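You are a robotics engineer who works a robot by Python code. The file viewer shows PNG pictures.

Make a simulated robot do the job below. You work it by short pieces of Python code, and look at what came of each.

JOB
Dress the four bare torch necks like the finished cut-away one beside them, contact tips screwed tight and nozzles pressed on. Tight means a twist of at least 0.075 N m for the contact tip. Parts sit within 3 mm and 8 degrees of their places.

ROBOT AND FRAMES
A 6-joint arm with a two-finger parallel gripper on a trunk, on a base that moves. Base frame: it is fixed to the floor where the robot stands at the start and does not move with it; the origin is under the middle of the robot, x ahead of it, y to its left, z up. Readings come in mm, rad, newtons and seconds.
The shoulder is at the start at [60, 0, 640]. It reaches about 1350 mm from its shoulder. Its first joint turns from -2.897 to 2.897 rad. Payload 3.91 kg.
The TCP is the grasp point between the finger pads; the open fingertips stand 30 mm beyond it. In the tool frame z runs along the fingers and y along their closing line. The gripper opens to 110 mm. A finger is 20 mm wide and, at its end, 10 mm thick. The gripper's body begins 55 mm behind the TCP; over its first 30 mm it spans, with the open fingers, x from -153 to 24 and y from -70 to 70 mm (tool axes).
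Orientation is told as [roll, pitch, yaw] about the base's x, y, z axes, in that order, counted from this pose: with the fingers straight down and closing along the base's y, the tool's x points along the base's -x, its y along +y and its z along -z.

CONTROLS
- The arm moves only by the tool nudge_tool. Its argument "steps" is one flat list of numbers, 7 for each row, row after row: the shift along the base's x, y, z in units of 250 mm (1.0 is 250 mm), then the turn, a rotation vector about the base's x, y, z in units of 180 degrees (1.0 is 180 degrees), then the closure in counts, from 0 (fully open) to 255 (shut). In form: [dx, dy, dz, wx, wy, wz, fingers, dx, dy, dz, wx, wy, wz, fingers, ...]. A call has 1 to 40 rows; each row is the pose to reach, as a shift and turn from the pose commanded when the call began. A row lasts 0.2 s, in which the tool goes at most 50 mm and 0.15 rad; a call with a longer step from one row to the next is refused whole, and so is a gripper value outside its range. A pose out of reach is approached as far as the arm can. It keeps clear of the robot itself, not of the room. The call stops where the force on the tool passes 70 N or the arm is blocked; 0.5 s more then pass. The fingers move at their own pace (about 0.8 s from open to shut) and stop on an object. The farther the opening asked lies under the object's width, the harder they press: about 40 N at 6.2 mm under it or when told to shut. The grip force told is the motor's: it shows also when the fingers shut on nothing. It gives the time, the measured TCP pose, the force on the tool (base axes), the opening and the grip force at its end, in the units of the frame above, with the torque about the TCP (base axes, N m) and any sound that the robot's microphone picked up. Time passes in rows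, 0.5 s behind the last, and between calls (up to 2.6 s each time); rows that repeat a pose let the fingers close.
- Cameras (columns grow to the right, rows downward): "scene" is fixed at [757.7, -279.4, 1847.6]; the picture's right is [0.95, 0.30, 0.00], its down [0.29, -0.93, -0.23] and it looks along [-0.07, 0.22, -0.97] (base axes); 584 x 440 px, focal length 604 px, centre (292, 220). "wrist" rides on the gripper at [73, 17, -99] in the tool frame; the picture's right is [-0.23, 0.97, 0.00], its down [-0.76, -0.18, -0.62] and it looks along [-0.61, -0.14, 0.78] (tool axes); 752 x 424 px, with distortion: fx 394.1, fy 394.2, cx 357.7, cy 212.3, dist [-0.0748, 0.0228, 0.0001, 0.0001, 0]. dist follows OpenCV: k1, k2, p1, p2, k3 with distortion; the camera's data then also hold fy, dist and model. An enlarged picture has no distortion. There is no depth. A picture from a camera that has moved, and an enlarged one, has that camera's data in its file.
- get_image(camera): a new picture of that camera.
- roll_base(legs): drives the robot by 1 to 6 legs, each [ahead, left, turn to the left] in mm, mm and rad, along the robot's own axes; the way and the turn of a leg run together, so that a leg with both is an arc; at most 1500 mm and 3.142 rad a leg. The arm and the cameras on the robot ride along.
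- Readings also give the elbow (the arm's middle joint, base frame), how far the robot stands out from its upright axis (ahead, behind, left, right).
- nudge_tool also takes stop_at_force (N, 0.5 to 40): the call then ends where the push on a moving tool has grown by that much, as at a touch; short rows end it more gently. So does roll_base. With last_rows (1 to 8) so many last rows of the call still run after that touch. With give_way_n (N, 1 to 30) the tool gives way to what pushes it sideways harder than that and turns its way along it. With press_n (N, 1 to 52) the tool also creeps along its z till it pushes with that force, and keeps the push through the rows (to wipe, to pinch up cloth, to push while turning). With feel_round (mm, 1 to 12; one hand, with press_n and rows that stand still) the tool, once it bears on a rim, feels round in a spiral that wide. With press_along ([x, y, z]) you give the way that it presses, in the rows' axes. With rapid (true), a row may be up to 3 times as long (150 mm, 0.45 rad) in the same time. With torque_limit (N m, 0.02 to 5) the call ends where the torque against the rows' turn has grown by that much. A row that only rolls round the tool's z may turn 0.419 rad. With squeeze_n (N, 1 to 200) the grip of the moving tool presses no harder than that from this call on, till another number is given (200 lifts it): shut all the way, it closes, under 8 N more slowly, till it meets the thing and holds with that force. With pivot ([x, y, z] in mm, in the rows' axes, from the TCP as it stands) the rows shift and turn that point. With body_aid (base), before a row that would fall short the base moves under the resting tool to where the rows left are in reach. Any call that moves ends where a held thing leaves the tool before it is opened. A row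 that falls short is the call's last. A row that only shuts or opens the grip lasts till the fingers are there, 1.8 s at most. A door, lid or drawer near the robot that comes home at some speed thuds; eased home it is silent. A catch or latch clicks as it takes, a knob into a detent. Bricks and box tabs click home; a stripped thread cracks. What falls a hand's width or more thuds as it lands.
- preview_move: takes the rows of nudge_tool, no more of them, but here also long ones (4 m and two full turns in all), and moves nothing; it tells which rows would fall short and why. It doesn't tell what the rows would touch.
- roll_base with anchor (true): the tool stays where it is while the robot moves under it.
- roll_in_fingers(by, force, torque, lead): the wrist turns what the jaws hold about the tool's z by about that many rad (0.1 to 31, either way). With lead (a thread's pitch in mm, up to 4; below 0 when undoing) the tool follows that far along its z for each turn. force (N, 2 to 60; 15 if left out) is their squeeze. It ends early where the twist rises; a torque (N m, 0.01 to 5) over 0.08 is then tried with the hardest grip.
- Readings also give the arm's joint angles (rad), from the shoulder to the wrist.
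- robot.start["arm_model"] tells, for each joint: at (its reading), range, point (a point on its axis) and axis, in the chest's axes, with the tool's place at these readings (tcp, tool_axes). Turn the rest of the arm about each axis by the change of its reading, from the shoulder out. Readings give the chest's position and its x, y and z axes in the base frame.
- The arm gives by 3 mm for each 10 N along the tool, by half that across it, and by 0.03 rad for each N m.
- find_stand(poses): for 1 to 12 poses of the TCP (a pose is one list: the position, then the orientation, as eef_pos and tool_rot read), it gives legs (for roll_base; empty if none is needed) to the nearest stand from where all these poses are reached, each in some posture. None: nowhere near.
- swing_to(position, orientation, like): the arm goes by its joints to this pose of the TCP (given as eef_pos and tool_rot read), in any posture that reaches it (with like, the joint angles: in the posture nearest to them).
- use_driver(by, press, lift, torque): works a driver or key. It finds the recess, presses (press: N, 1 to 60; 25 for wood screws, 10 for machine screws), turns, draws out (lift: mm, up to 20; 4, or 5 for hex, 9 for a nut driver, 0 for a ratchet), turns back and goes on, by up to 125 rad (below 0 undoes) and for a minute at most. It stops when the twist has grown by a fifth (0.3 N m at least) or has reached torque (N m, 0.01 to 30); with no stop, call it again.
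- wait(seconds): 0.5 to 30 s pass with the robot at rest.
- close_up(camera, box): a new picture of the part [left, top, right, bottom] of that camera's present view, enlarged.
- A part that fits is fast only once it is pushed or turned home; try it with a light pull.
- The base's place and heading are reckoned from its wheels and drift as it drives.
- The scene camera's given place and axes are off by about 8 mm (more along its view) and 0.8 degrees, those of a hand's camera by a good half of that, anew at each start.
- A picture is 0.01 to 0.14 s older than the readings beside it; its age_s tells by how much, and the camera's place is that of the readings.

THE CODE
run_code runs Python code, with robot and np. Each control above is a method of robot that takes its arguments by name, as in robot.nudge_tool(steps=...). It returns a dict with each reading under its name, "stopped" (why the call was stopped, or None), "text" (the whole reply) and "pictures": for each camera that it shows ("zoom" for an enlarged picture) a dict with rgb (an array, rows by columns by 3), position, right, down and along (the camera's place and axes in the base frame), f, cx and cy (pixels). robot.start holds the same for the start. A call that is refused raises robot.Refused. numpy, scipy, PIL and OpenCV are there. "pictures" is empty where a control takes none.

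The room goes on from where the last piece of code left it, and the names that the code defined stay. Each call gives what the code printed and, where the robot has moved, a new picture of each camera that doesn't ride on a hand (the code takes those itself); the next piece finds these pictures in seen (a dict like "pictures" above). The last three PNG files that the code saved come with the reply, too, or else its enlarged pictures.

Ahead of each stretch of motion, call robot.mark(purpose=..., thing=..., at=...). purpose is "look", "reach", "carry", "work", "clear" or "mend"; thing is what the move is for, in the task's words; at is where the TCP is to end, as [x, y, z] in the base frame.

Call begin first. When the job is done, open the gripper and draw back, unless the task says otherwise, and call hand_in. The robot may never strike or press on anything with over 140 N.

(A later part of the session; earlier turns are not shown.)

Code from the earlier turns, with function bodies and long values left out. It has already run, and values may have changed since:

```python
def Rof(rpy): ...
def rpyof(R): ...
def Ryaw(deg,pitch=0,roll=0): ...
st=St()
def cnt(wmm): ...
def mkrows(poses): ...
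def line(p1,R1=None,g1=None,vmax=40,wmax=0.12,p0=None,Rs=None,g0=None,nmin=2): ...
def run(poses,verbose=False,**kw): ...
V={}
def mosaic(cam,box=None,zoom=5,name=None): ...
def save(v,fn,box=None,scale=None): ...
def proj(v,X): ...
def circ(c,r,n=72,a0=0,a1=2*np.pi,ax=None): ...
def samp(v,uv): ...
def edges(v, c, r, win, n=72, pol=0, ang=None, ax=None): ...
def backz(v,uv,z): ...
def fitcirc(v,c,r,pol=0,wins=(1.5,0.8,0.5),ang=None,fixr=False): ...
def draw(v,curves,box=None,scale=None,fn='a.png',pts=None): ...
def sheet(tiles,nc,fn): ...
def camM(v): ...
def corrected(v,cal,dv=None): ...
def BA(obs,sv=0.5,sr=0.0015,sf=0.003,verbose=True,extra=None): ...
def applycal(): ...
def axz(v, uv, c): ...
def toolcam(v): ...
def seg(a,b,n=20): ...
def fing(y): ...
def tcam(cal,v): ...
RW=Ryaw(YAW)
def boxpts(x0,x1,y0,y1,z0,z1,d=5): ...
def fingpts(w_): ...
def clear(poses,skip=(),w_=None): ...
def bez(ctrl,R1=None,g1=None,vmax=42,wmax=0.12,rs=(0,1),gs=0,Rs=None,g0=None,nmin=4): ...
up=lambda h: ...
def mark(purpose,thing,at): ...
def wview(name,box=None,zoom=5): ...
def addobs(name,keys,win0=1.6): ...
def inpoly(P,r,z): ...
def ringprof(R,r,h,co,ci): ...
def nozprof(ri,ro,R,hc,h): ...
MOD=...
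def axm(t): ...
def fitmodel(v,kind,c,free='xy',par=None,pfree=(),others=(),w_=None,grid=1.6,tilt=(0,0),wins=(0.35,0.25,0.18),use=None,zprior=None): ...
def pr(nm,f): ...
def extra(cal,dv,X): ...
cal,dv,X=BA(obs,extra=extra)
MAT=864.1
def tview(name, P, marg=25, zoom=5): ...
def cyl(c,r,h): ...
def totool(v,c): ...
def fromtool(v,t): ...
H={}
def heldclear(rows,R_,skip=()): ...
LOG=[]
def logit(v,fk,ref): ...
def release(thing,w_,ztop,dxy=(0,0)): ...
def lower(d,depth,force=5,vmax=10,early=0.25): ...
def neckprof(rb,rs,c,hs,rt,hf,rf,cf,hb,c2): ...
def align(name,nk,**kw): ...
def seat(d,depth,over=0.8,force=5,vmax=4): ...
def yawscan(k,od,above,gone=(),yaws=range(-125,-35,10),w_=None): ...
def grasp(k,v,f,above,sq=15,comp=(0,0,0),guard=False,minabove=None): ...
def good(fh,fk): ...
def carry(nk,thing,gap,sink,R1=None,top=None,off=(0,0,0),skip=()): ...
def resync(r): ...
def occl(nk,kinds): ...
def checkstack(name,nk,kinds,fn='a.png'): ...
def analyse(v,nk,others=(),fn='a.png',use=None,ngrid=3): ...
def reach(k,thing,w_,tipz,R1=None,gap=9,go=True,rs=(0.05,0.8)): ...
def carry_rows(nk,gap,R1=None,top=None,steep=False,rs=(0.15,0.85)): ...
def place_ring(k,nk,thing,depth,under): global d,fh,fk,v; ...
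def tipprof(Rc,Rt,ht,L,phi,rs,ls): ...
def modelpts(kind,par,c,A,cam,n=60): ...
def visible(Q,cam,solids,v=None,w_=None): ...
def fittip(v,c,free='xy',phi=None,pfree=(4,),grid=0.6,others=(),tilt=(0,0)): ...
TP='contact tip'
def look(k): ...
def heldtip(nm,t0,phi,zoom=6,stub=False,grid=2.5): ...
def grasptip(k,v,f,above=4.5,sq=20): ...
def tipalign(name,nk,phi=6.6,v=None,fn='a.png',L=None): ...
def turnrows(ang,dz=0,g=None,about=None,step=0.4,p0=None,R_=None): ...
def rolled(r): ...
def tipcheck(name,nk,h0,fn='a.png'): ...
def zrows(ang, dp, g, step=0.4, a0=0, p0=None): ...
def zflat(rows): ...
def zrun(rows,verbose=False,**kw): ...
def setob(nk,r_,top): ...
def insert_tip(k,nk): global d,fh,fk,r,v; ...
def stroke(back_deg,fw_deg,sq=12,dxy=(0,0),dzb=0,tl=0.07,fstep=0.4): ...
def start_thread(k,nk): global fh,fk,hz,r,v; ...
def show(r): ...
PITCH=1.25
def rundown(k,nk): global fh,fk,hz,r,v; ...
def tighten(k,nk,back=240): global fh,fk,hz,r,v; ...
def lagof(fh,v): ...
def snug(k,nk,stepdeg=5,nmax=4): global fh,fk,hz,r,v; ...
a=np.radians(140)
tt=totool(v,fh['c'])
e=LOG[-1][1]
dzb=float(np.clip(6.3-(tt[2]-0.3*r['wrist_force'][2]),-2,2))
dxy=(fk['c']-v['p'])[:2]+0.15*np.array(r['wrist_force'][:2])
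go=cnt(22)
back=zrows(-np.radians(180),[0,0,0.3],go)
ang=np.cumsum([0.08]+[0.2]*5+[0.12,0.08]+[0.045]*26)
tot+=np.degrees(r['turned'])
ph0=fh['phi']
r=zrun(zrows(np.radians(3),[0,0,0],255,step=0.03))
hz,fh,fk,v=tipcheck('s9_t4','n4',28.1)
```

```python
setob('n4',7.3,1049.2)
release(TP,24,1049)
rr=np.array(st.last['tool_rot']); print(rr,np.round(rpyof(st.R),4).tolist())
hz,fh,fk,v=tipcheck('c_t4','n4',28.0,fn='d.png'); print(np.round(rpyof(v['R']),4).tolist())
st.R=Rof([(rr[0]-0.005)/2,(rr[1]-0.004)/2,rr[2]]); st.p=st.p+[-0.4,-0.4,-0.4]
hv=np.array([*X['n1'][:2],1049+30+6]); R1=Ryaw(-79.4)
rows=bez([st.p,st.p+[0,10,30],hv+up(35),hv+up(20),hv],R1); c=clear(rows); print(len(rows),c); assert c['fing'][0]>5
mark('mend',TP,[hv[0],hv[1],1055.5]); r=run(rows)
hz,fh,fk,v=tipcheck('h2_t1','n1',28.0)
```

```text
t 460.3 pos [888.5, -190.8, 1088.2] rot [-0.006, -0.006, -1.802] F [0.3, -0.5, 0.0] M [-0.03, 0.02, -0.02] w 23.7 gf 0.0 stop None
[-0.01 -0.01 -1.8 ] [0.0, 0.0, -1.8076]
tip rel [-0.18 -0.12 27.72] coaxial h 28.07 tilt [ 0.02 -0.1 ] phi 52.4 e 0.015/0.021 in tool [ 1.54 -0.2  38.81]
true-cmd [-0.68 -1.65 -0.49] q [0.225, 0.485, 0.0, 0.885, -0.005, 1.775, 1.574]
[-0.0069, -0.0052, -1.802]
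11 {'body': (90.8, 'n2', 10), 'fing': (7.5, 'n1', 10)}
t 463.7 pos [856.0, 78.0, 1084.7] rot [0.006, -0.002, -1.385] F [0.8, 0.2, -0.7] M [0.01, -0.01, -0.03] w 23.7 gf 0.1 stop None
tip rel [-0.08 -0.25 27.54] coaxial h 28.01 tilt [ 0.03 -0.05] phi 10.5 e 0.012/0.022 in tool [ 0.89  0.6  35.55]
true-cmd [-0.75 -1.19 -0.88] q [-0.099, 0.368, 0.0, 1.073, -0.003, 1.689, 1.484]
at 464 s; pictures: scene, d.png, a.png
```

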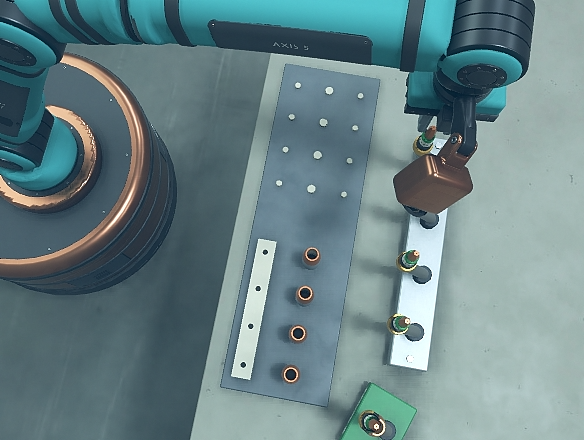

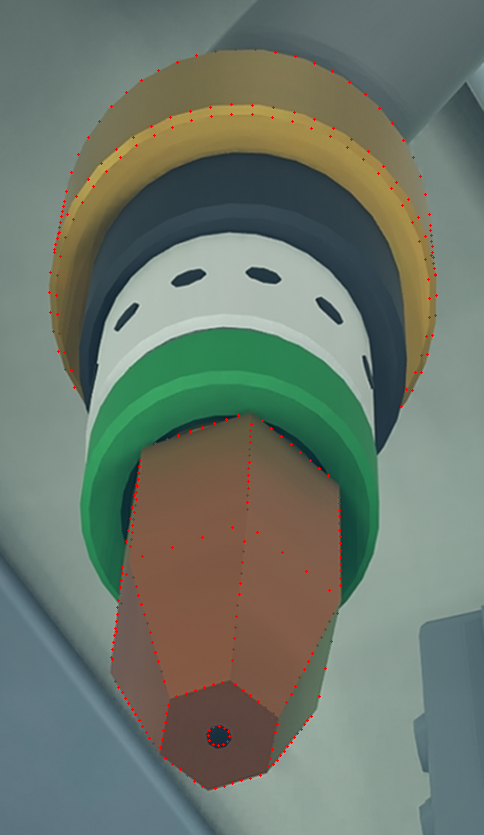

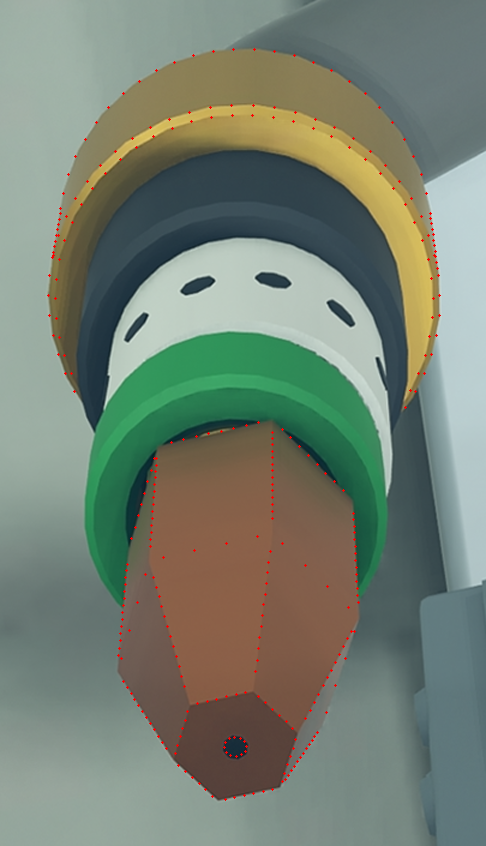

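```python
st.p=st.p+[-0.4,-0.6,-0.5]
e=LOG[-1][1]-[-0.4,-0.6,-0.5]
dd=fk['c']+up(28+6.3)-v['p']+0.5*e
rows=bez([st.p,st.p+dd*[1,1,0.4],st.p+dd],vmax=10,nmin=3); rows.append((st.p+dd,st.R,255))
r=run(rows,squeeze_n=22)
ph0=fh['phi']
ang=np.cumsum([0.03]+[0.045]*24)
r=zrun([(up(-PITCH*a/2/np.pi),a,255) for a in ang],torque_limit=0.15); print(np.degrees(r['turned']))
hz,fh,fk,v=tipcheck('s10_t1','n1',28.1); print('lag',lagof(fh,v),'tip moved',(ph0-fh['phi']+10)%60-10)
```

```text
t 466.4 pos [857.2, 80.1, 1054.1] rot [0.005, -0.005, -1.386] F [-1.7, -0.9, 1.4] M [0.03, -0.02, -0.01] w 11.7 gf 18.0 stop None
t 467.9 pos [857.3, 80.1, 1054.0] rot [-0.001, -0.006, -1.48] F [-0.2, -1.0, 0.9] M [0.03, 0.02, -0.1] w 11.7 gf 19.5 stop stopped in row 3: the torque grew by the amount asked; the commanded pose is now the measured one
5.328507494716654
tip rel [-0.03 -0.22 27.75] coaxial h 28.05 tilt [0.06 0.01] phi 6.8 e 0.012/0.021 in tool [-0.81 -0.14  6.4 ]
true-cmd [-0.14  0.34 -0.33] q [-0.101, 0.361, 0.0, 1.136, -0.005, 1.641, 1.58]
lag 1.4958081072184513 tip moved 3.7344031238412505
at 468 s; pictures: scene, a.png
```

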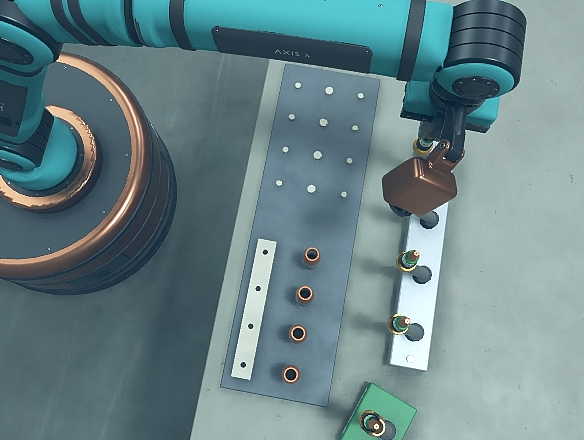

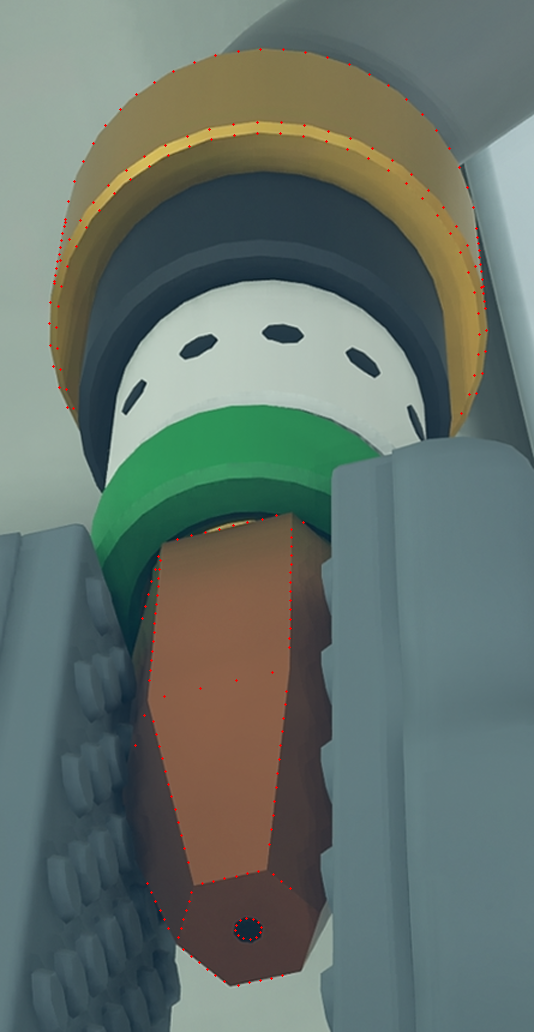

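```python
l0=lagof(fh,v)
for stepdeg in (8,8,4):
    ph0=fh['phi']
    r=zrun(zrows(np.radians(stepdeg),[0,0,0],255,step=0.045))
    hz,fh,fk,v=tipcheck('s11_t1','n1',28.1); l=lagof(fh,v); print('lag',l,'tip moved',(ph0-fh['phi']+10)%60-10)
    if l>3.2 or r['moment'][2]>0.21: break
```

```text
t 469.0 pos [857.4, 80.1, 1054.0] rot [0.002, -0.007, -1.603] F [-0.3, -0.8, 1.4] M [0.0, 0.04, 0.22] w 12.0 gf 21.7 stop None
tip rel [-0.12 -0.28 27.72] coaxial h 28.13 tilt [ 0.14 -0.03] phi 6.1 e 0.014/0.019 in tool [-0.75 -0.12  6.38]
true-cmd [-0.16  0.21 -0.38] q [-0.101, 0.361, 0.0, 1.136, -0.007, 1.639, 1.703]
lag 7.99150851987396 tip moved 0.6596230235436558
at 469 s; pictures: scene, a.png
```

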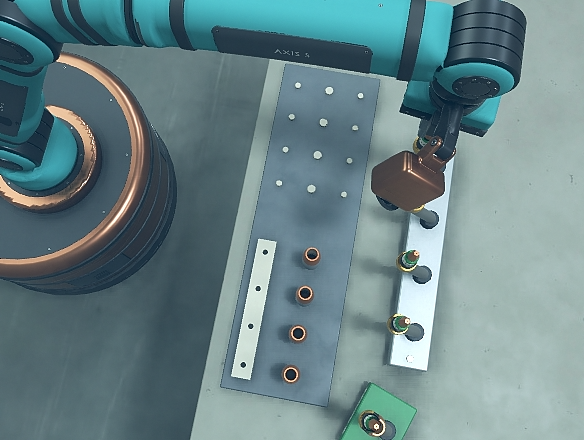

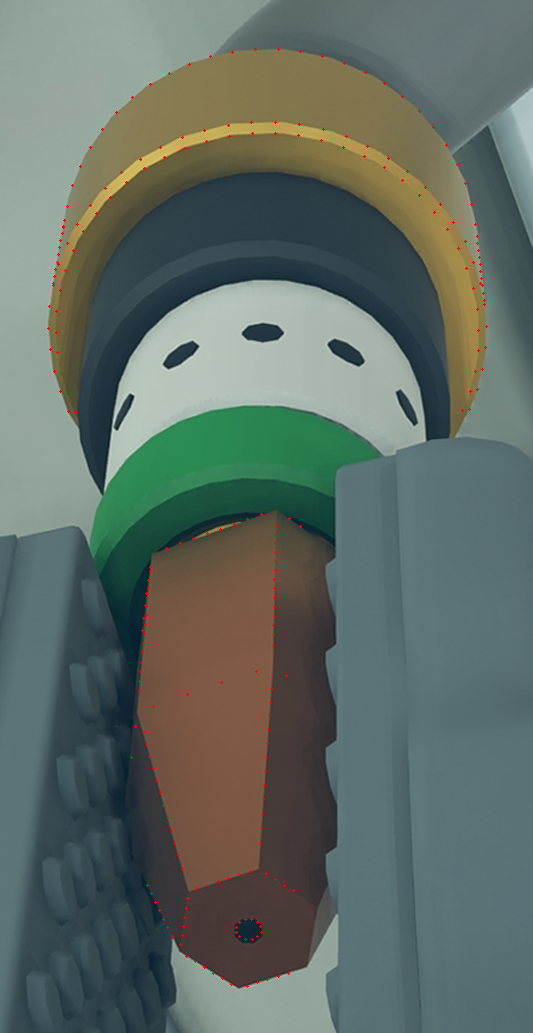

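```python
def ringphase(nm,nk):
    v=V[nm]; c0=X[nk]+up(28.1)
    fk=fitmodel(v,'n',X[nk],free='xyz',grid=3,others=occl(nk,'bwg')+[('t',MOD['t'][1],c0,np.eye(3),1.2)],wins=(0.5,0.4,0.3,0.2))
    oth=[('n',MOD['n'][1],fk['c'],np.eye(3),0),('t',MOD['t'][1],fk['c']+up(28.1),np.eye(3),1.3)]
    fg=fitmodel(v,'g',fk['c']-up(0.7),free='xyz',grid=0.6,others=oth,wins=(0.4,0.3,0.2))
    cam=np.array(v['position']); a0=np.arctan2(*(cam-fg['c'])[1::-1]); ang=a0+np.linspace(-0.85,0.75,240); out=[]
    for (rr_,dz) in((9.47,-0.6),(9.47,-7.4)):
        c=fg['c']+up(dz); pts,g=edges(v,c,rr_,0.22,ang=ang); P=backz(v,pts,c[2]); rad_=np.hypot(*(P-c)[:,:2].T); best=None
        for N in(16,20,24,32):
            A=np.stack([np.ones_like(ang),np.cos(ang),np.sin(ang),np.cos(N*ang),np.sin(N*ang)],1); w=np.clip(g/np.median(g),0,1)
            x=np.linalg.lstsq(A*w[:,None],rad_*w,rcond=None)[0]; amp=np.hypot(x[3],x[4])
            if best is None or amp>best[1]: best=(N,round(amp,3),round(np.degrees(np.arctan2(x[4],x[3]))/N%(360/N),1))
        out.append(best)
    print(nm,'green rel',fg['c']-fk['c'],out)
for nm in ['c_g1','s3_t1','s4_t1','s5_t1','s7_t1','h2_t1','s10_t1','s11_t1']: ringphase(nm,'n1')
for nm in ['s2_t3','s4_t3','s6_t3','s7_t3','s9_t3']: ringphase(nm,'n3')
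for nm in ['s2_t2','s5_t2']: ringphase(nm,'n2')
for nm in ['s2_t4','s9_t4']: ringphase(nm,'n4')
```

```text
c_g1 green rel [-0.24 -0.25 -0.54] [(32, np.float64(0.027), np.float64(11.0)), (32, np.float64(0.017), np.float64(10.8))]
s3_t1 green rel [ 0.61 -0.02  1.15] [(32, np.float64(0.024), np.float64(0.2)), (32, np.float64(0.008), np.float64(0.8))]
s4_t1 green rel [ 0.73 -0.11  1.39] [(32, np.float64(0.024), np.float64(11.0)), (32, np.float64(0.008), np.float64(1.5))]
s5_t1 green rel [-0.22 -0.14 -0.46] [(32, np.float64(0.016), np.float64(10.8)), (32, np.float64(0.016), np.float64(11.0))]
s7_t1 green rel [-0.28 -0.19 -0.55] [(32, np.float64(0.025), np.float64(10.9)), (32, np.float64(0.02), np.float64(11.0))]
h2_t1 green rel [-0.3  -0.2  -0.61] [(32, np.float64(0.015), np.float64(11.0)), (32, np.float64(0.017), np.float64(10.9))]
s10_t1 green rel [-0.11  0.3   0.4 ] [(32, np.float64(0.015), np.float64(10.6)), (32, np.float64(0.02), np.float64(10.9))]
s11_t1 green rel [-0.08  0.28  0.44] [(32, np.float64(0.016), np.float64(10.4)), (32, np.float64(0.017), np.float64(11.0))]
s2_t3 green rel [-0.06  0.36 -0.45] [(32, np.float64(0.021), np.float64(1.2)), (32, np.float64(0.017), np.float64(1.2))]
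s4_t3 green rel [-0.02  0.37 -0.53] [(32, np.float64(0.019), np.float64(1.0)), (32, np.float64(0.016), np.float64(1.6))]
s6_t3 green rel [ 0.01  0.44 -0.46] [(24, np.float64(0.013), np.float64(9.7)), (32, np.float64(0.017), np.float64(1.5))]
s7_t3 green rel [ 0.09  0.31 -0.78] [(32, np.float64(0.02), np.float64(0.8)), (32, np.float64(0.018), np.float64(1.4))]
s9_t3 green rel [ 0.    0.47 -0.27] [(32, np.float64(0.015), np.float64(2.0)), (32, np.float64(0.021), np.float64(1.1))]
s2_t2 green rel [ 0.26 -0.15 -0.54] [(24, np.float64(0.013), np.float64(13.2)), (32, np.float64(0.02), np.float64(8.4))]
s5_t2 green rel [ 0.31 -0.15 -0.68] [(16, np.float64(0.014), np.float64(21.2)), (32, np.float64(0.014), np.float64(8.2))]
s2_t4 green rel [-0.14 -0.19 -0.37] [(32, np.float64(0.016), np.float64(2.8)), (32, np.float64(0.017), np.float64(2.2))]
s9_t4 green rel [0.15 0.34 0.83] [(32, np.float64(0.02), np.float64(1.4)), (16, np.float64(0.007), np.float64(19.8))]
at 469 s; pictures: none, as the robot has not moved
```

```python
NZ='nozzle'
release(TP,24,1049)
rr=np.array(st.last['tool_rot']); print(rr,np.round(rpyof(st.R),4).tolist())
hz,fh,fk,v=tipcheck('c2_t1','n1',28.0,fn='d.png'); r2=rpyof(v['R']); print(np.round(r2,4).tolist())
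st.R=Rof([(rr[0]+r2[0])/3,(rr[1]+r2[1]-0.006)/3,rr[2]])
for k in ['z1','z2','z3','z4']: print(k,clear([(np.array([*X[k][:2],MAT+22+30]),RW,cnt(42))],skip=[k]))
v,f=reach('z1',NZ,42,MAT+22,gap=4)
```

```text
t 470.8 pos [857.5, 79.6, 1087.6] rot [-0.001, -0.007, -1.613] F [-0.6, 0.3, 0.3] M [0.02, -0.01, 0.0] w 23.9 gf 0.2 stop None
[-0.   -0.01 -1.61] [0.0, 0.0, -1.6184]
tip rel [-0.02 -0.31 27.48] coaxial h 28.02 tilt [0.1  0.06] phi 6.5 e 0.015/0.026 in tool [-0.64  0.18 39.05]
true-cmd [-0.28  0.24 -0.45] q [-0.101, 0.374, 0.0, 1.056, -0.007, 1.707, 1.714]
[-0.0016, -0.0052, -1.6137]
z1 {'body': (38.9, 'z2', 0), 'fing': (31.2, 'H0', 0)}
z2 {'body': (27.3, 'sample', 0), 'fing': (31.2, 'H17', 0)}
z3 {'body': (26.6, 'sample', 0), 'fing': (31.1, 'H27', 0)}
z4 {'body': (26.7, 'sample', 0), 'fing': (31.1, 'H44', 0)}
reach z1 12 {'body': (52.9, 'n3', 11), 'fing': (8.1, 'z1', 11)}
t 474.2 pos [743.8, -119.6, 966.0] rot [0.002, 0.004, -1.457] F [-0.3, 1.1, 0.0] M [0.03, 0.0, 0.01] w 42.1 gf 0.0 stop None
z1 fit-X [ 0.46 -0.2   0.1 ] e 0.025 275 in tool [-0.65 -0.32 33.05]
true-cmd [ 0.31  0.49 -0.95] q [0.175, 0.164, 0.0, 1.571, 0.005, 1.403, 1.285]
at 474 s; pictures: scene, d.png, b.png
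```

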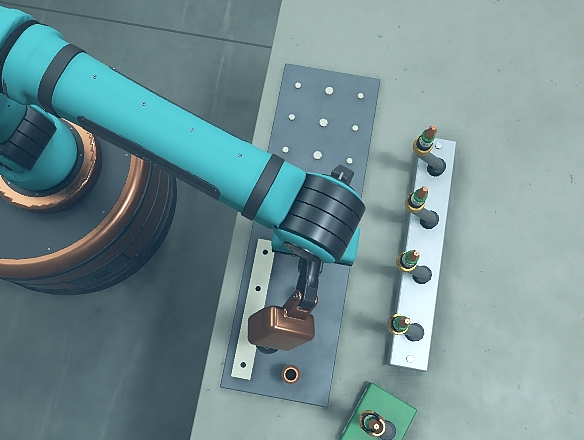

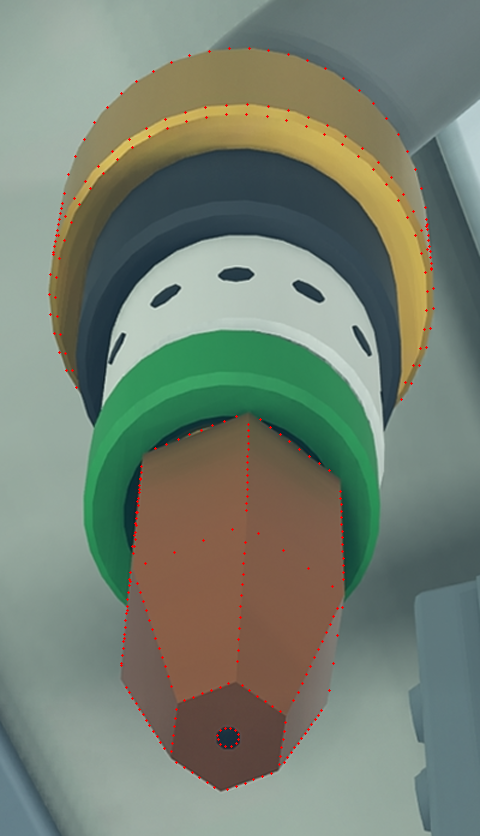

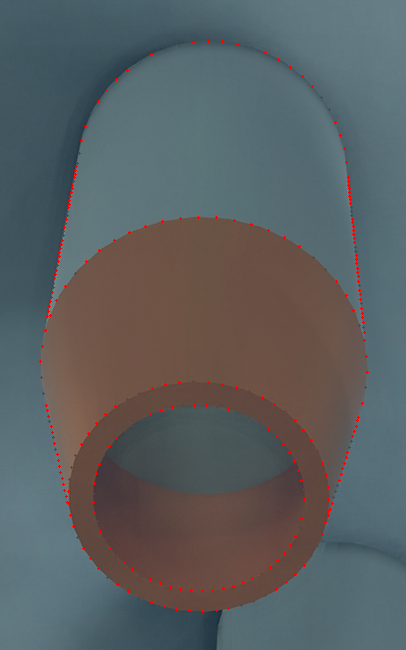

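```python
grasp('z1',v,f,20,sq=40,comp=0.6*LOG[-1][1])
save(V['g_z1'],'a.png')
```

```text
t 476.9 pos [744.2, -119.9, 913.4] rot [0.0, 0.002, -1.457] F [-0.3, 0.7, 1.1] M [0.04, 0.02, -0.03] w 28.1 gf 39.7 stop None
held [ -0.73  -0.11 -18.52] tilt [0.19 0.13] e 0.017 229
at 477 s; pictures: scene, c.png, a.png
```

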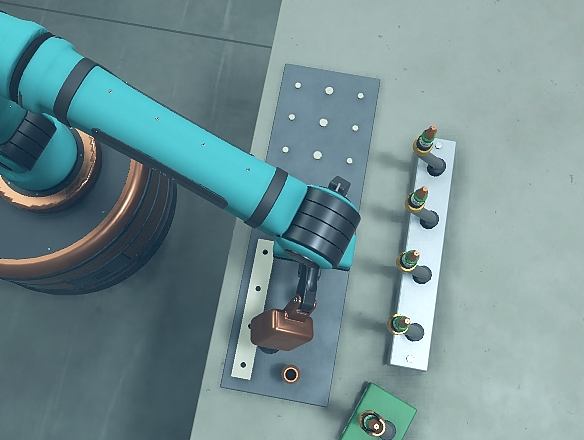

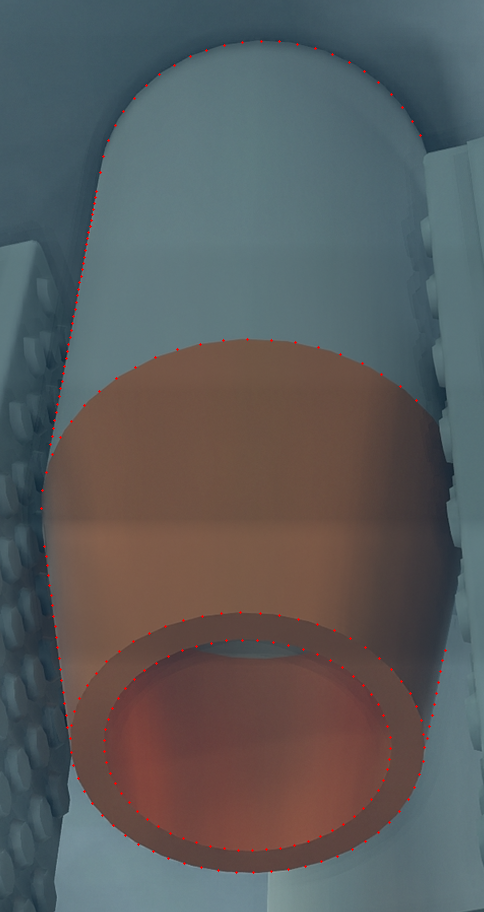

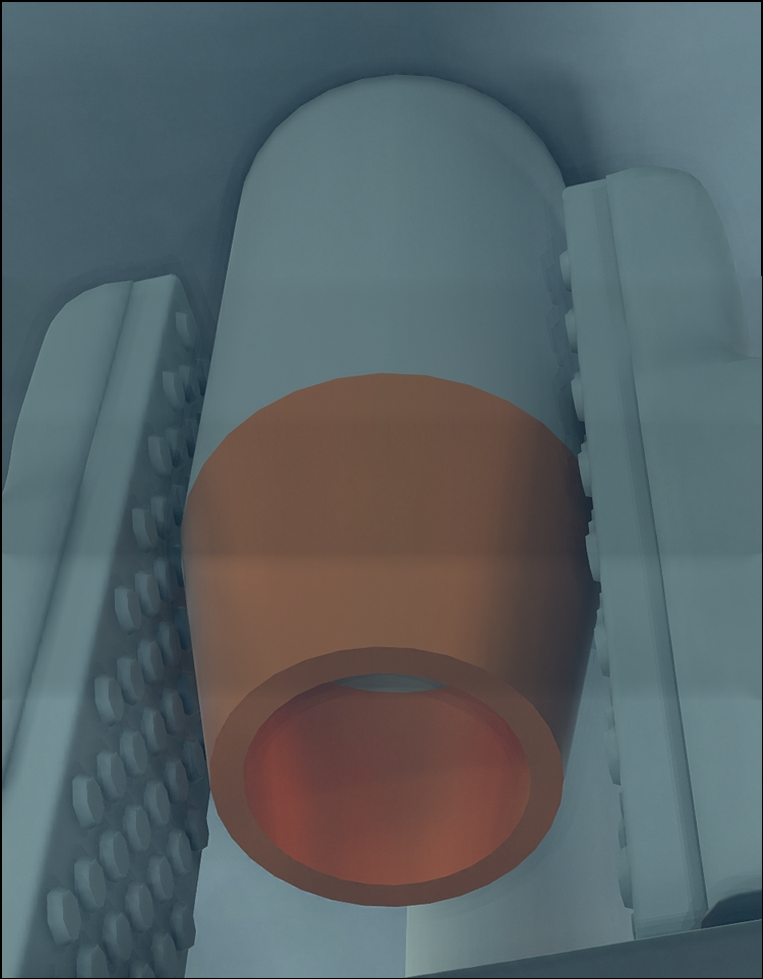

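```python
def nozalign(name,nk,fn='a.png',tilt=(0,0),seated=False):
    p=np.array(st.last['eef_pos']); R=Rof(st.last['tool_rot'])
    v=tview(name,np.concatenate([cyl(p+R@H['t'],15,68),cyl(X[nk]-up(24),15,26)]),marg=8,zoom=5)
    fh=fitmodel(v,'z',fromtool(v,H['t']),free='xyz',grid=1.0,wins=(0.6,0.4,0.3),tilt=tilt)
    fh=fitmodel(v,'z',fh['c'],free='xyzt',grid=0.3,wins=(0.6,0.4,0.3,0.2),tilt=tilt)
    occ=[('z',fh['par'],fh['c'],axm(fh['tilt']),0.5)]; others=occl(nk,'bwg')+[('t',MOD['t'][1],X[nk]+up(28.1),np.eye(3),1.2)]
    fk=fitmodel(v,'n',X[nk],free='xyz',grid=3,others=occ+others,wins=(0.5,0.4,0.3,0.2),use=[7,8,9,108])
    oth=[(a,b,c+fk['c']-X[nk],A,e) for a,b,c,A,e in others]
    fk=fitmodel(v,'n',fk['c'],free='xyz',grid=0.4,others=occ+oth,wins=(0.4,0.3,0.2,0.15),use=[7,8,9,108]); Q=[fh['Q'],fk['Q']]
    bot=fh['c']-axm(fh['tilt'])@up(68); d=fk['c']-bot; extra=''
    if d[2]<20:
        fb=fitmodel(v,'b',fk['c']-up(24.6),free='xyz',grid=0.5,others=occ+oth[1:],wins=(0.4,0.3,0.2)); extra='black rel %s %d'%(fb['c']-fk['c'],fb['n']); Q.append(fb['Q'])
    print('noz tool',totool(v,fh['c']),'tilt',np.degrees(fh['tilt']),'e %.3f %d'%(fh['err'],fh['n']),'| neck-X',fk['c']-X[nk],'e %.3f %d'%(fk['err'],fk['n']),'| move',d,extra)
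    logit(v,fk,X[nk]); draw(v,Q,fn=fn,scale=1.1); return d,fh,fk,v
carry('n1',NZ,5,64.7,top=1049.2)
d,fh,fk,v=nozalign('a_z1','n1')
```

```text
carry 15 {'body': (42.4, 'z2', 0), 'fing': (25.4, 'n1', 14)} (5.0, 'n1', 14)
t 481.1 pos [856.1, 80.8, 1105.0] rot [0.0, 0.001, -1.46] F [0.1, -0.6, -0.8] M [0.01, 0.02, -0.02] w 28.1 gf 40.1 stop None
noz tool [ -0.73  -0.11 -18.53] tilt [0.15 0.18] e 0.016 220 | neck-X [ 0.06  0.07 -0.1 ] e 0.022 119 | move [  0.71  -1.01 -33.61] black rel [ -0.05  -0.05 -24.72] 108
true-cmd [-0.54  0.87  0.41] q [-0.101, 0.38, 0.0, 1.016, 0.002, 1.742, 1.56]
at 481 s; pictures: scene, a.png
```

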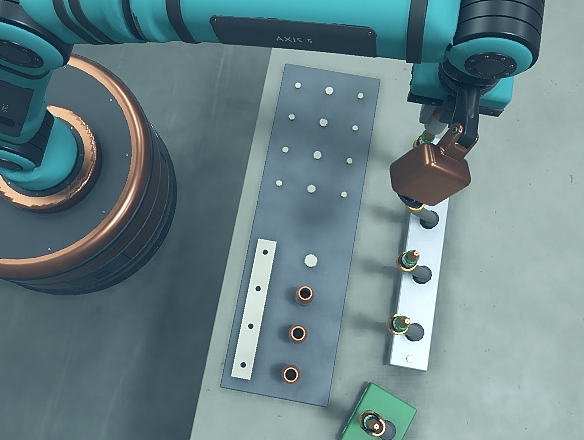

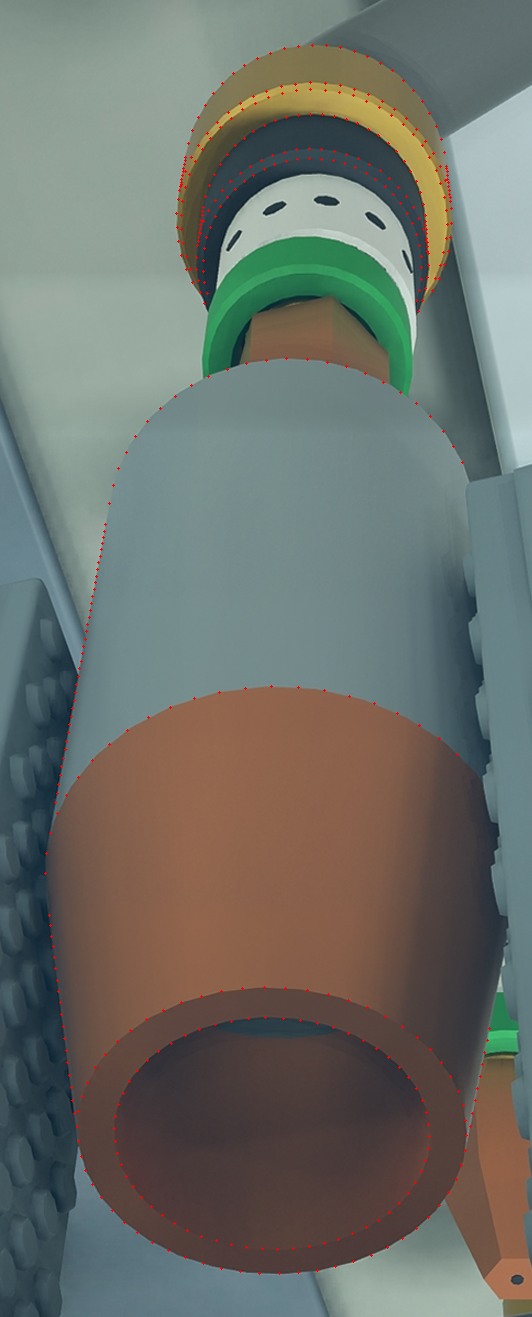

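```python
e=LOG[-1][1]
r=lower(d+[0.6,0.55,0.8]*e,24.5-2.8,force=6)
d,fh,fk,v=nozalign('a1_z1','n1'); resync(r)
```

```text
t 483.9 pos [856.8, 79.1, 1049.2] rot [0.0, 0.001, -1.46] F [-0.6, 0.0, 1.7] M [0.02, -0.02, -0.01] w 28.1 gf 40.3 stop None
noz tool [ -0.73  -0.12 -18.52] tilt [0.22 0.13] e 0.016 219 | neck-X [ 1.28 -1.11 -0.7 ] e 0.018 107 | move [-0.05  0.06 20.58] 
true-cmd [-0.2   0.27  1.22] q [-0.099, 0.36, 0.0, 1.147, 0.002, 1.628, 1.559]
at 484 s; pictures: scene, a.png
```

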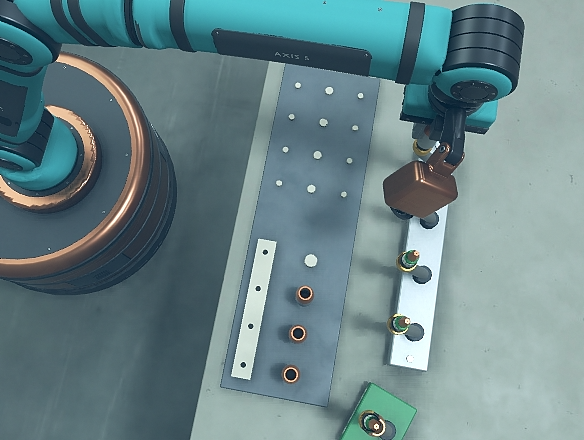

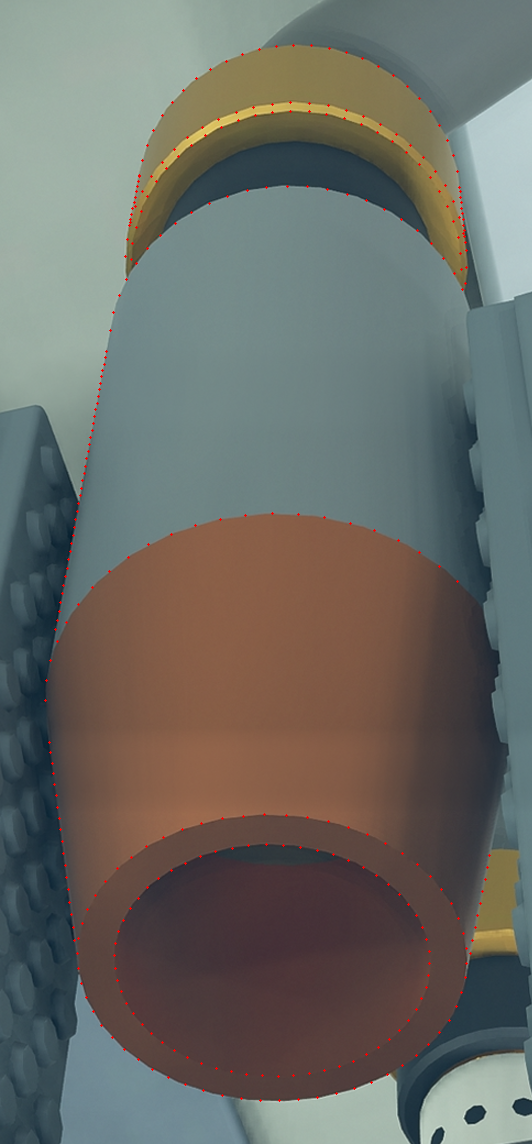

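```python
mark('work',NZ,st.p+up(d[2]-36.5))
e=LOG[-1][1]
r=seat(d+0.2*e,36.5,over=3,force=10,vmax=3)
d,fh,fk,v=nozalign('a2_z1','n1'); resync(r)
```

```text
t 486.4 pos [855.7, 79.1, 1033.6] rot [0.001, 0.001, -1.46] F [1.5, 0.2, 10.5] M [-0.04, 0.01, 0.0] w 28.1 gf 39.9 stop None
   >> heard: snap
noz tool [ -0.76  -0.13 -18.5 ] tilt [0.14 0.04] e 0.018 222 | neck-X [ 0.59 -0.6  -0.88] e 0.018 45 | move [ 0.71  0.13 36.62] 
true-cmd [-0.94  0.18  3.87] q [-0.099, 0.354, 0.0, 1.185, 0.002, 1.595, 1.559]
at 486 s; pictures: scene, a.png
```

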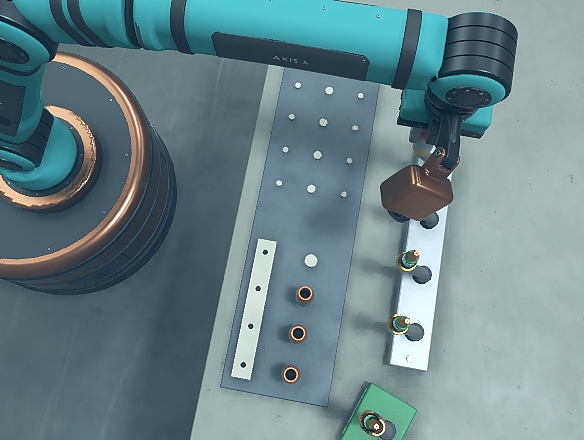

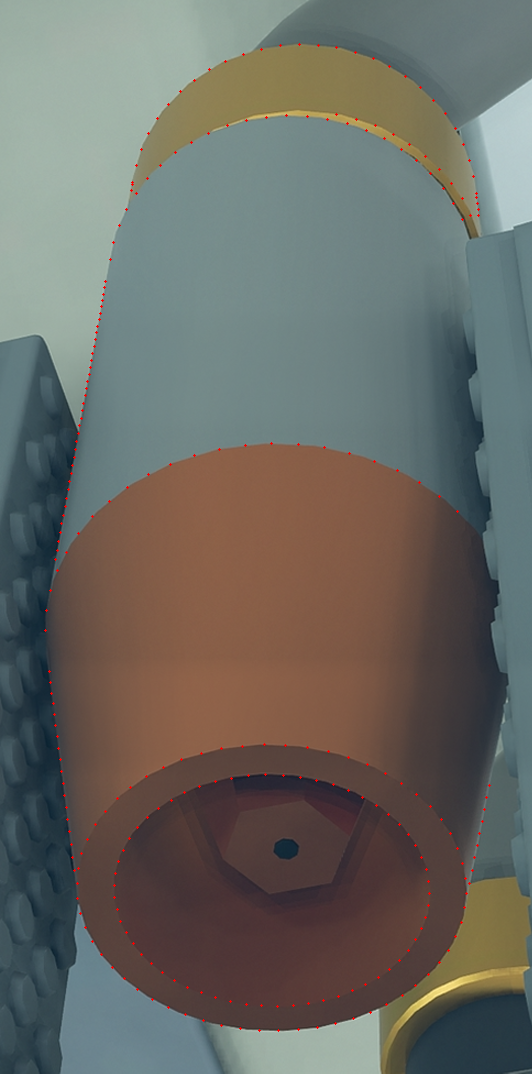

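```python
def pulltest(k,nk,N=4.5):
    global d,fh,fk,v,r
    fz=st.last['wrist_force'][2]
    rows=line(st.p+up(0.3*(fz+N)),vmax=2.5); rows+=[rows[-1]]*2
    r=run(rows); print('mean',r.get('mean force'))
    d,fh,fk,v=nozalign('p_'+k,nk)
    return r.get('mean force',r['wrist_force'])[2]
fz=pulltest('z1','n1')
```

```text
t 487.5 pos [855.8, 79.1, 1033.6] rot [0.0, 0.001, -1.46] F [-1.8, 0.5, -0.7] M [-0.01, -0.03, 0.0] w 28.1 gf 40.1 stop None
mean [-1.73, -0.03, 0.18]
noz tool [ -0.75  -0.14 -18.5 ] tilt [0.1  0.16] e 0.020 222 | neck-X [ 0.63 -0.65 -0.81] e 0.017 43 | move [ 0.75  0.17 36.72] 
true-cmd [-0.87  0.16 -0.73] q [-0.099, 0.354, 0.0, 1.185, 0.002, 1.599, 1.559]
at 488 s; pictures: scene, a.png
```

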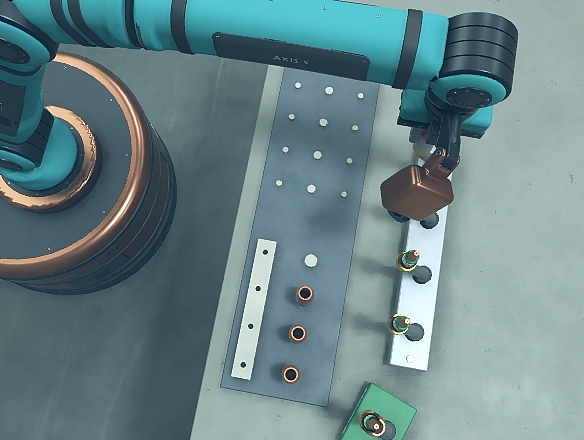

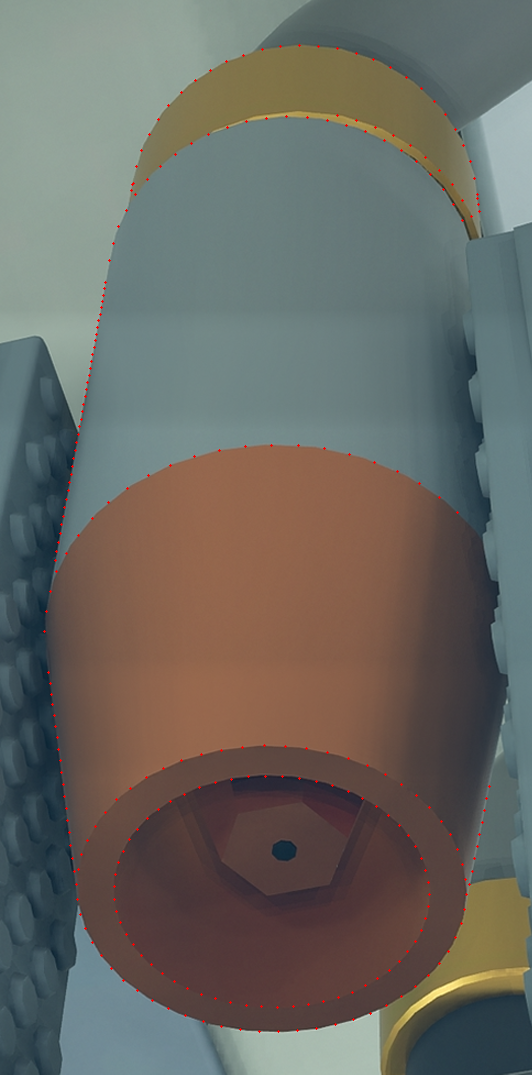

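```python
def pulltest(k,nk,N=4.0):
    global d,fh,fk,v,r
    fz=max(0,st.last['wrist_force'][2]); p0=st.p.copy(); L=0.3*(fz+N)+3.0
    n=int(np.ceil(L/0.9)); rows=[(p0+up(L*(i+1)/n),st.R,st.g) for i in range(n)]
    r=run(rows,stop_at_force=float(fz+N))
    d,fh,fk,v=nozalign('p_'+k,nk); resync(r)
    return r['stopped'],d[2]
print(pulltest('z1','n1'))
```

```text
t 488.5 pos [855.8, 79.1, 1033.6] rot [-0.002, 0.001, -1.46] F [-0.6, -0.9, -1.5] M [-0.05, 0.02, 0.06] w 28.1 gf 40.0 stop stopped in row 2: the force on the tool changed by as much as was asked; the commanded pose now lies on the row's line, as far along as the tool got
noz tool [ -0.75  -0.14 -18.5 ] tilt [0.18 0.17] e 0.019 222 | neck-X [ 0.76  0.02 -0.2 ] e 0.018 42 | move [ 0.74  0.24 36.83] 
true-cmd [-0.86  0.03 -5.04] q [-0.099, 0.354, 0.0, 1.183, 0.0, 1.599, 1.559]
("stopped in row 2: the force on the tool changed by as much as was asked; the commanded pose now lies on the row's line, as far along as the tool got", np.float64(36.83103465234194))
at 488 s; pictures: scene, a.png
```

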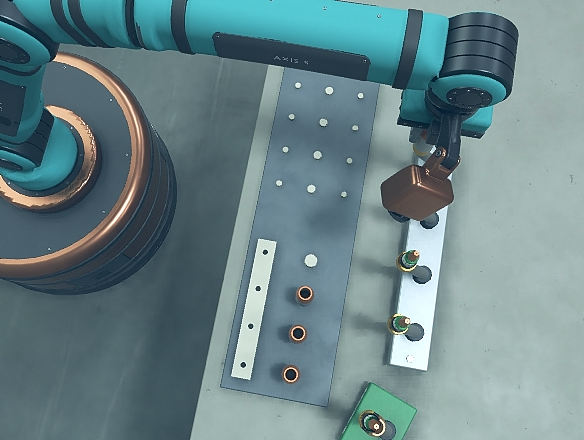

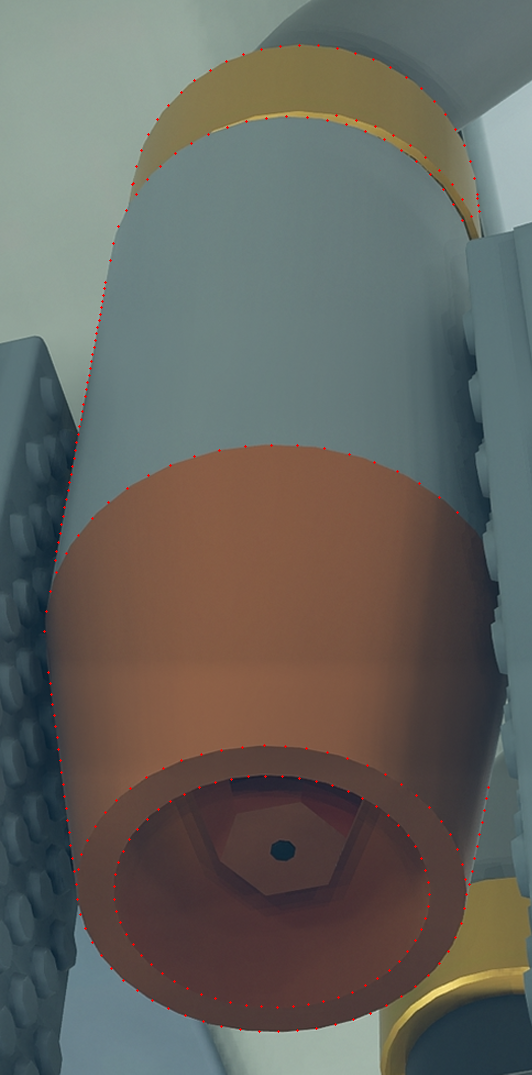

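```python
def fit_nozzle(k,nk):
    global d,fh,fk,v,r,f
    v,f=reach(k,NZ,42,MAT+20,gap=5); grasp(k,v,f,20,sq=40,comp=0.6*LOG[-1][1])
    carry(nk,NZ,5,64.7,top=1049.2)
    d,fh,fk,v=nozalign('a_'+k,nk); assert good(fh,fk)
    e=LOG[-1][1]; r=lower(d+[0.6,0.55,0.8]*e,24.5-3.0,force=6)
    d,fh,fk,v=nozalign('a1_'+k,nk); resync(r); assert good(fh,fk) and not r['stopped'] and np.hypot(*d[:2])<1.5
    mark('work',NZ,st.p+up(d[2]-36.5))
    e=LOG[-1][1]; r=seat(d+0.25*e,36.5,over=7,force=14,vmax=3); snap='snap' in r['text']
    d,fh,fk,v=nozalign('a2_'+k,nk); resync(r); print('snap',snap,'depth',d[2])
    return snap and d[2]>36
setob('n1',14.3,1052.7)
release(NZ,42,1052.5)
ok=fit_nozzle('z2','n2')
if ok and st.last['wrist_force'][2]<5: print(pulltest('z2','n2'))
```

```text
t 490.2 pos [856.8, 81.0, 1092.2] rot [-0.002, 0.0, -1.46] F [0.0, -0.5, -0.9] M [0.0, -0.04, -0.03] w 42.1 gf 0.0 stop None
reach z2 13 {'body': (27.3, 'sample', 12), 'fing': (8.6, 'z2', 12)}
t 494.0 pos [750.3, -179.2, 968.3] rot [-0.002, 0.001, -1.46] F [0.2, -0.1, 0.2] M [-0.01, 0.02, 0.02] w 42.1 gf 0.0 stop None
z2 fit-X [ 0.65  1.   -0.52] e 0.021 265 in tool [-0.13 -0.01 36.06]
true-cmd [0.14 0.04 1.06] q [0.255, 0.197, 0.0, 1.522, 0.002, 1.421, 1.204]
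t 496.4 pos [751.4, -179.1, 914.9] rot [-0.002, 0.003, -1.46] F [-0.6, 0.2, 2.4] M [0.0, 0.03, 0.02] w 27.8 gf 39.8 stop None
held [ -0.26  -0.14 -18.11] tilt [-0.05  0.11] e 0.018 227
carry 14 {'body': (26.6, 'sample', 2), 'fing': (25.7, 'n2', 13)} (5.0, 'n2', 13)
t 500.3 pos [867.1, -10.3, 1103.2] rot [-0.002, 0.003, -1.46] F [0.2, 0.0, -1.6] M [-0.02, -0.02, 0.0] w 27.8 gf 39.7 stop None
noz tool [ -0.27  -0.14 -18.1 ] tilt [0.1  0.17] e 0.020 219 | neck-X [ 0.58  0.13 -0.62] e 0.023 127 | move [ -0.41   0.52 -32.76] black rel [ -0.15   0.19 -24.43] 107
true-cmd [ 0.55 -0.52 -0.41] q [0.014, 0.396, 0.0, 0.991, 0.003, 1.749, 1.447]
t 503.0 pos [866.6, -9.6, 1050.3] rot [0.0, 0.003, -1.46] F [-0.1, -0.3, 2.2] M [0.02, -0.02, 0.0] w 27.8 gf 40.0 stop None
noz tool [ -0.2   -0.15 -18.11] tilt [-0.09  0.06] e 0.019 221 | neck-X [ 0.68  1.17 -0.66] e 0.020 105 | move [ 0.61  0.27 19.95] black rel [ -0.18   0.05 -24.89] 25
true-cmd [-0.49 -0.37  1.46] q [0.014, 0.372, 0.0, 1.129, 0.003, 1.637, 1.447]
t 506.2 pos [866.7, -10.7, 1034.0] rot [0.004, -0.001, -1.462] F [-0.1, -1.1, 1.3] M [-0.04, 0.02, 0.02] w 27.8 gf 39.2 stop stopped in row 13: the force on the tool changed by as much as was asked; the commanded pose now lies on the row's line, as far along as the tool got
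   >> heard: snap
noz tool [ -0.2   -0.14 -18.12] tilt [-0.24 -0.16] e 0.019 227 | neck-X [-1.35  1.14 -0.56] e 0.017 37 | move [-0.42  0.25 36.87] 
true-cmd [-0.14 -0.39  7.71] q [0.012, 0.367, 0.0, 1.166, 0.0, 1.6, 1.449]
snap True depth 36.8691390310272
t 507.8 pos [866.6, -10.7, 1034.0] rot [0.004, -0.001, -1.462] F [0.5, -0.7, -2.4] M [0.02, -0.01, -0.06] w 27.8 gf 39.8 stop stopped in row 5: the force on the tool changed by as much as was asked; the commanded pose now lies on the row's line, as far along as the tool got
noz tool [ -0.19  -0.14 -18.13] tilt [-0.24 -0.19] e 0.019 228 | neck-X [-1.39  1.1  -0.71] e 0.017 39 | move [-0.44  0.2  36.71] 
true-cmd [-0.14 -0.35 -3.75] q [0.012, 0.367, 0.0, 1.168, 0.0, 1.599, 1.449]
("stopped in row 5: the force on the tool changed by as much as was asked; the commanded pose now lies on the row's line, as far along as the tool got", np.float64(36.7127034555873))
at 508 s; pictures: scene, b.png, c.png, a.png
```

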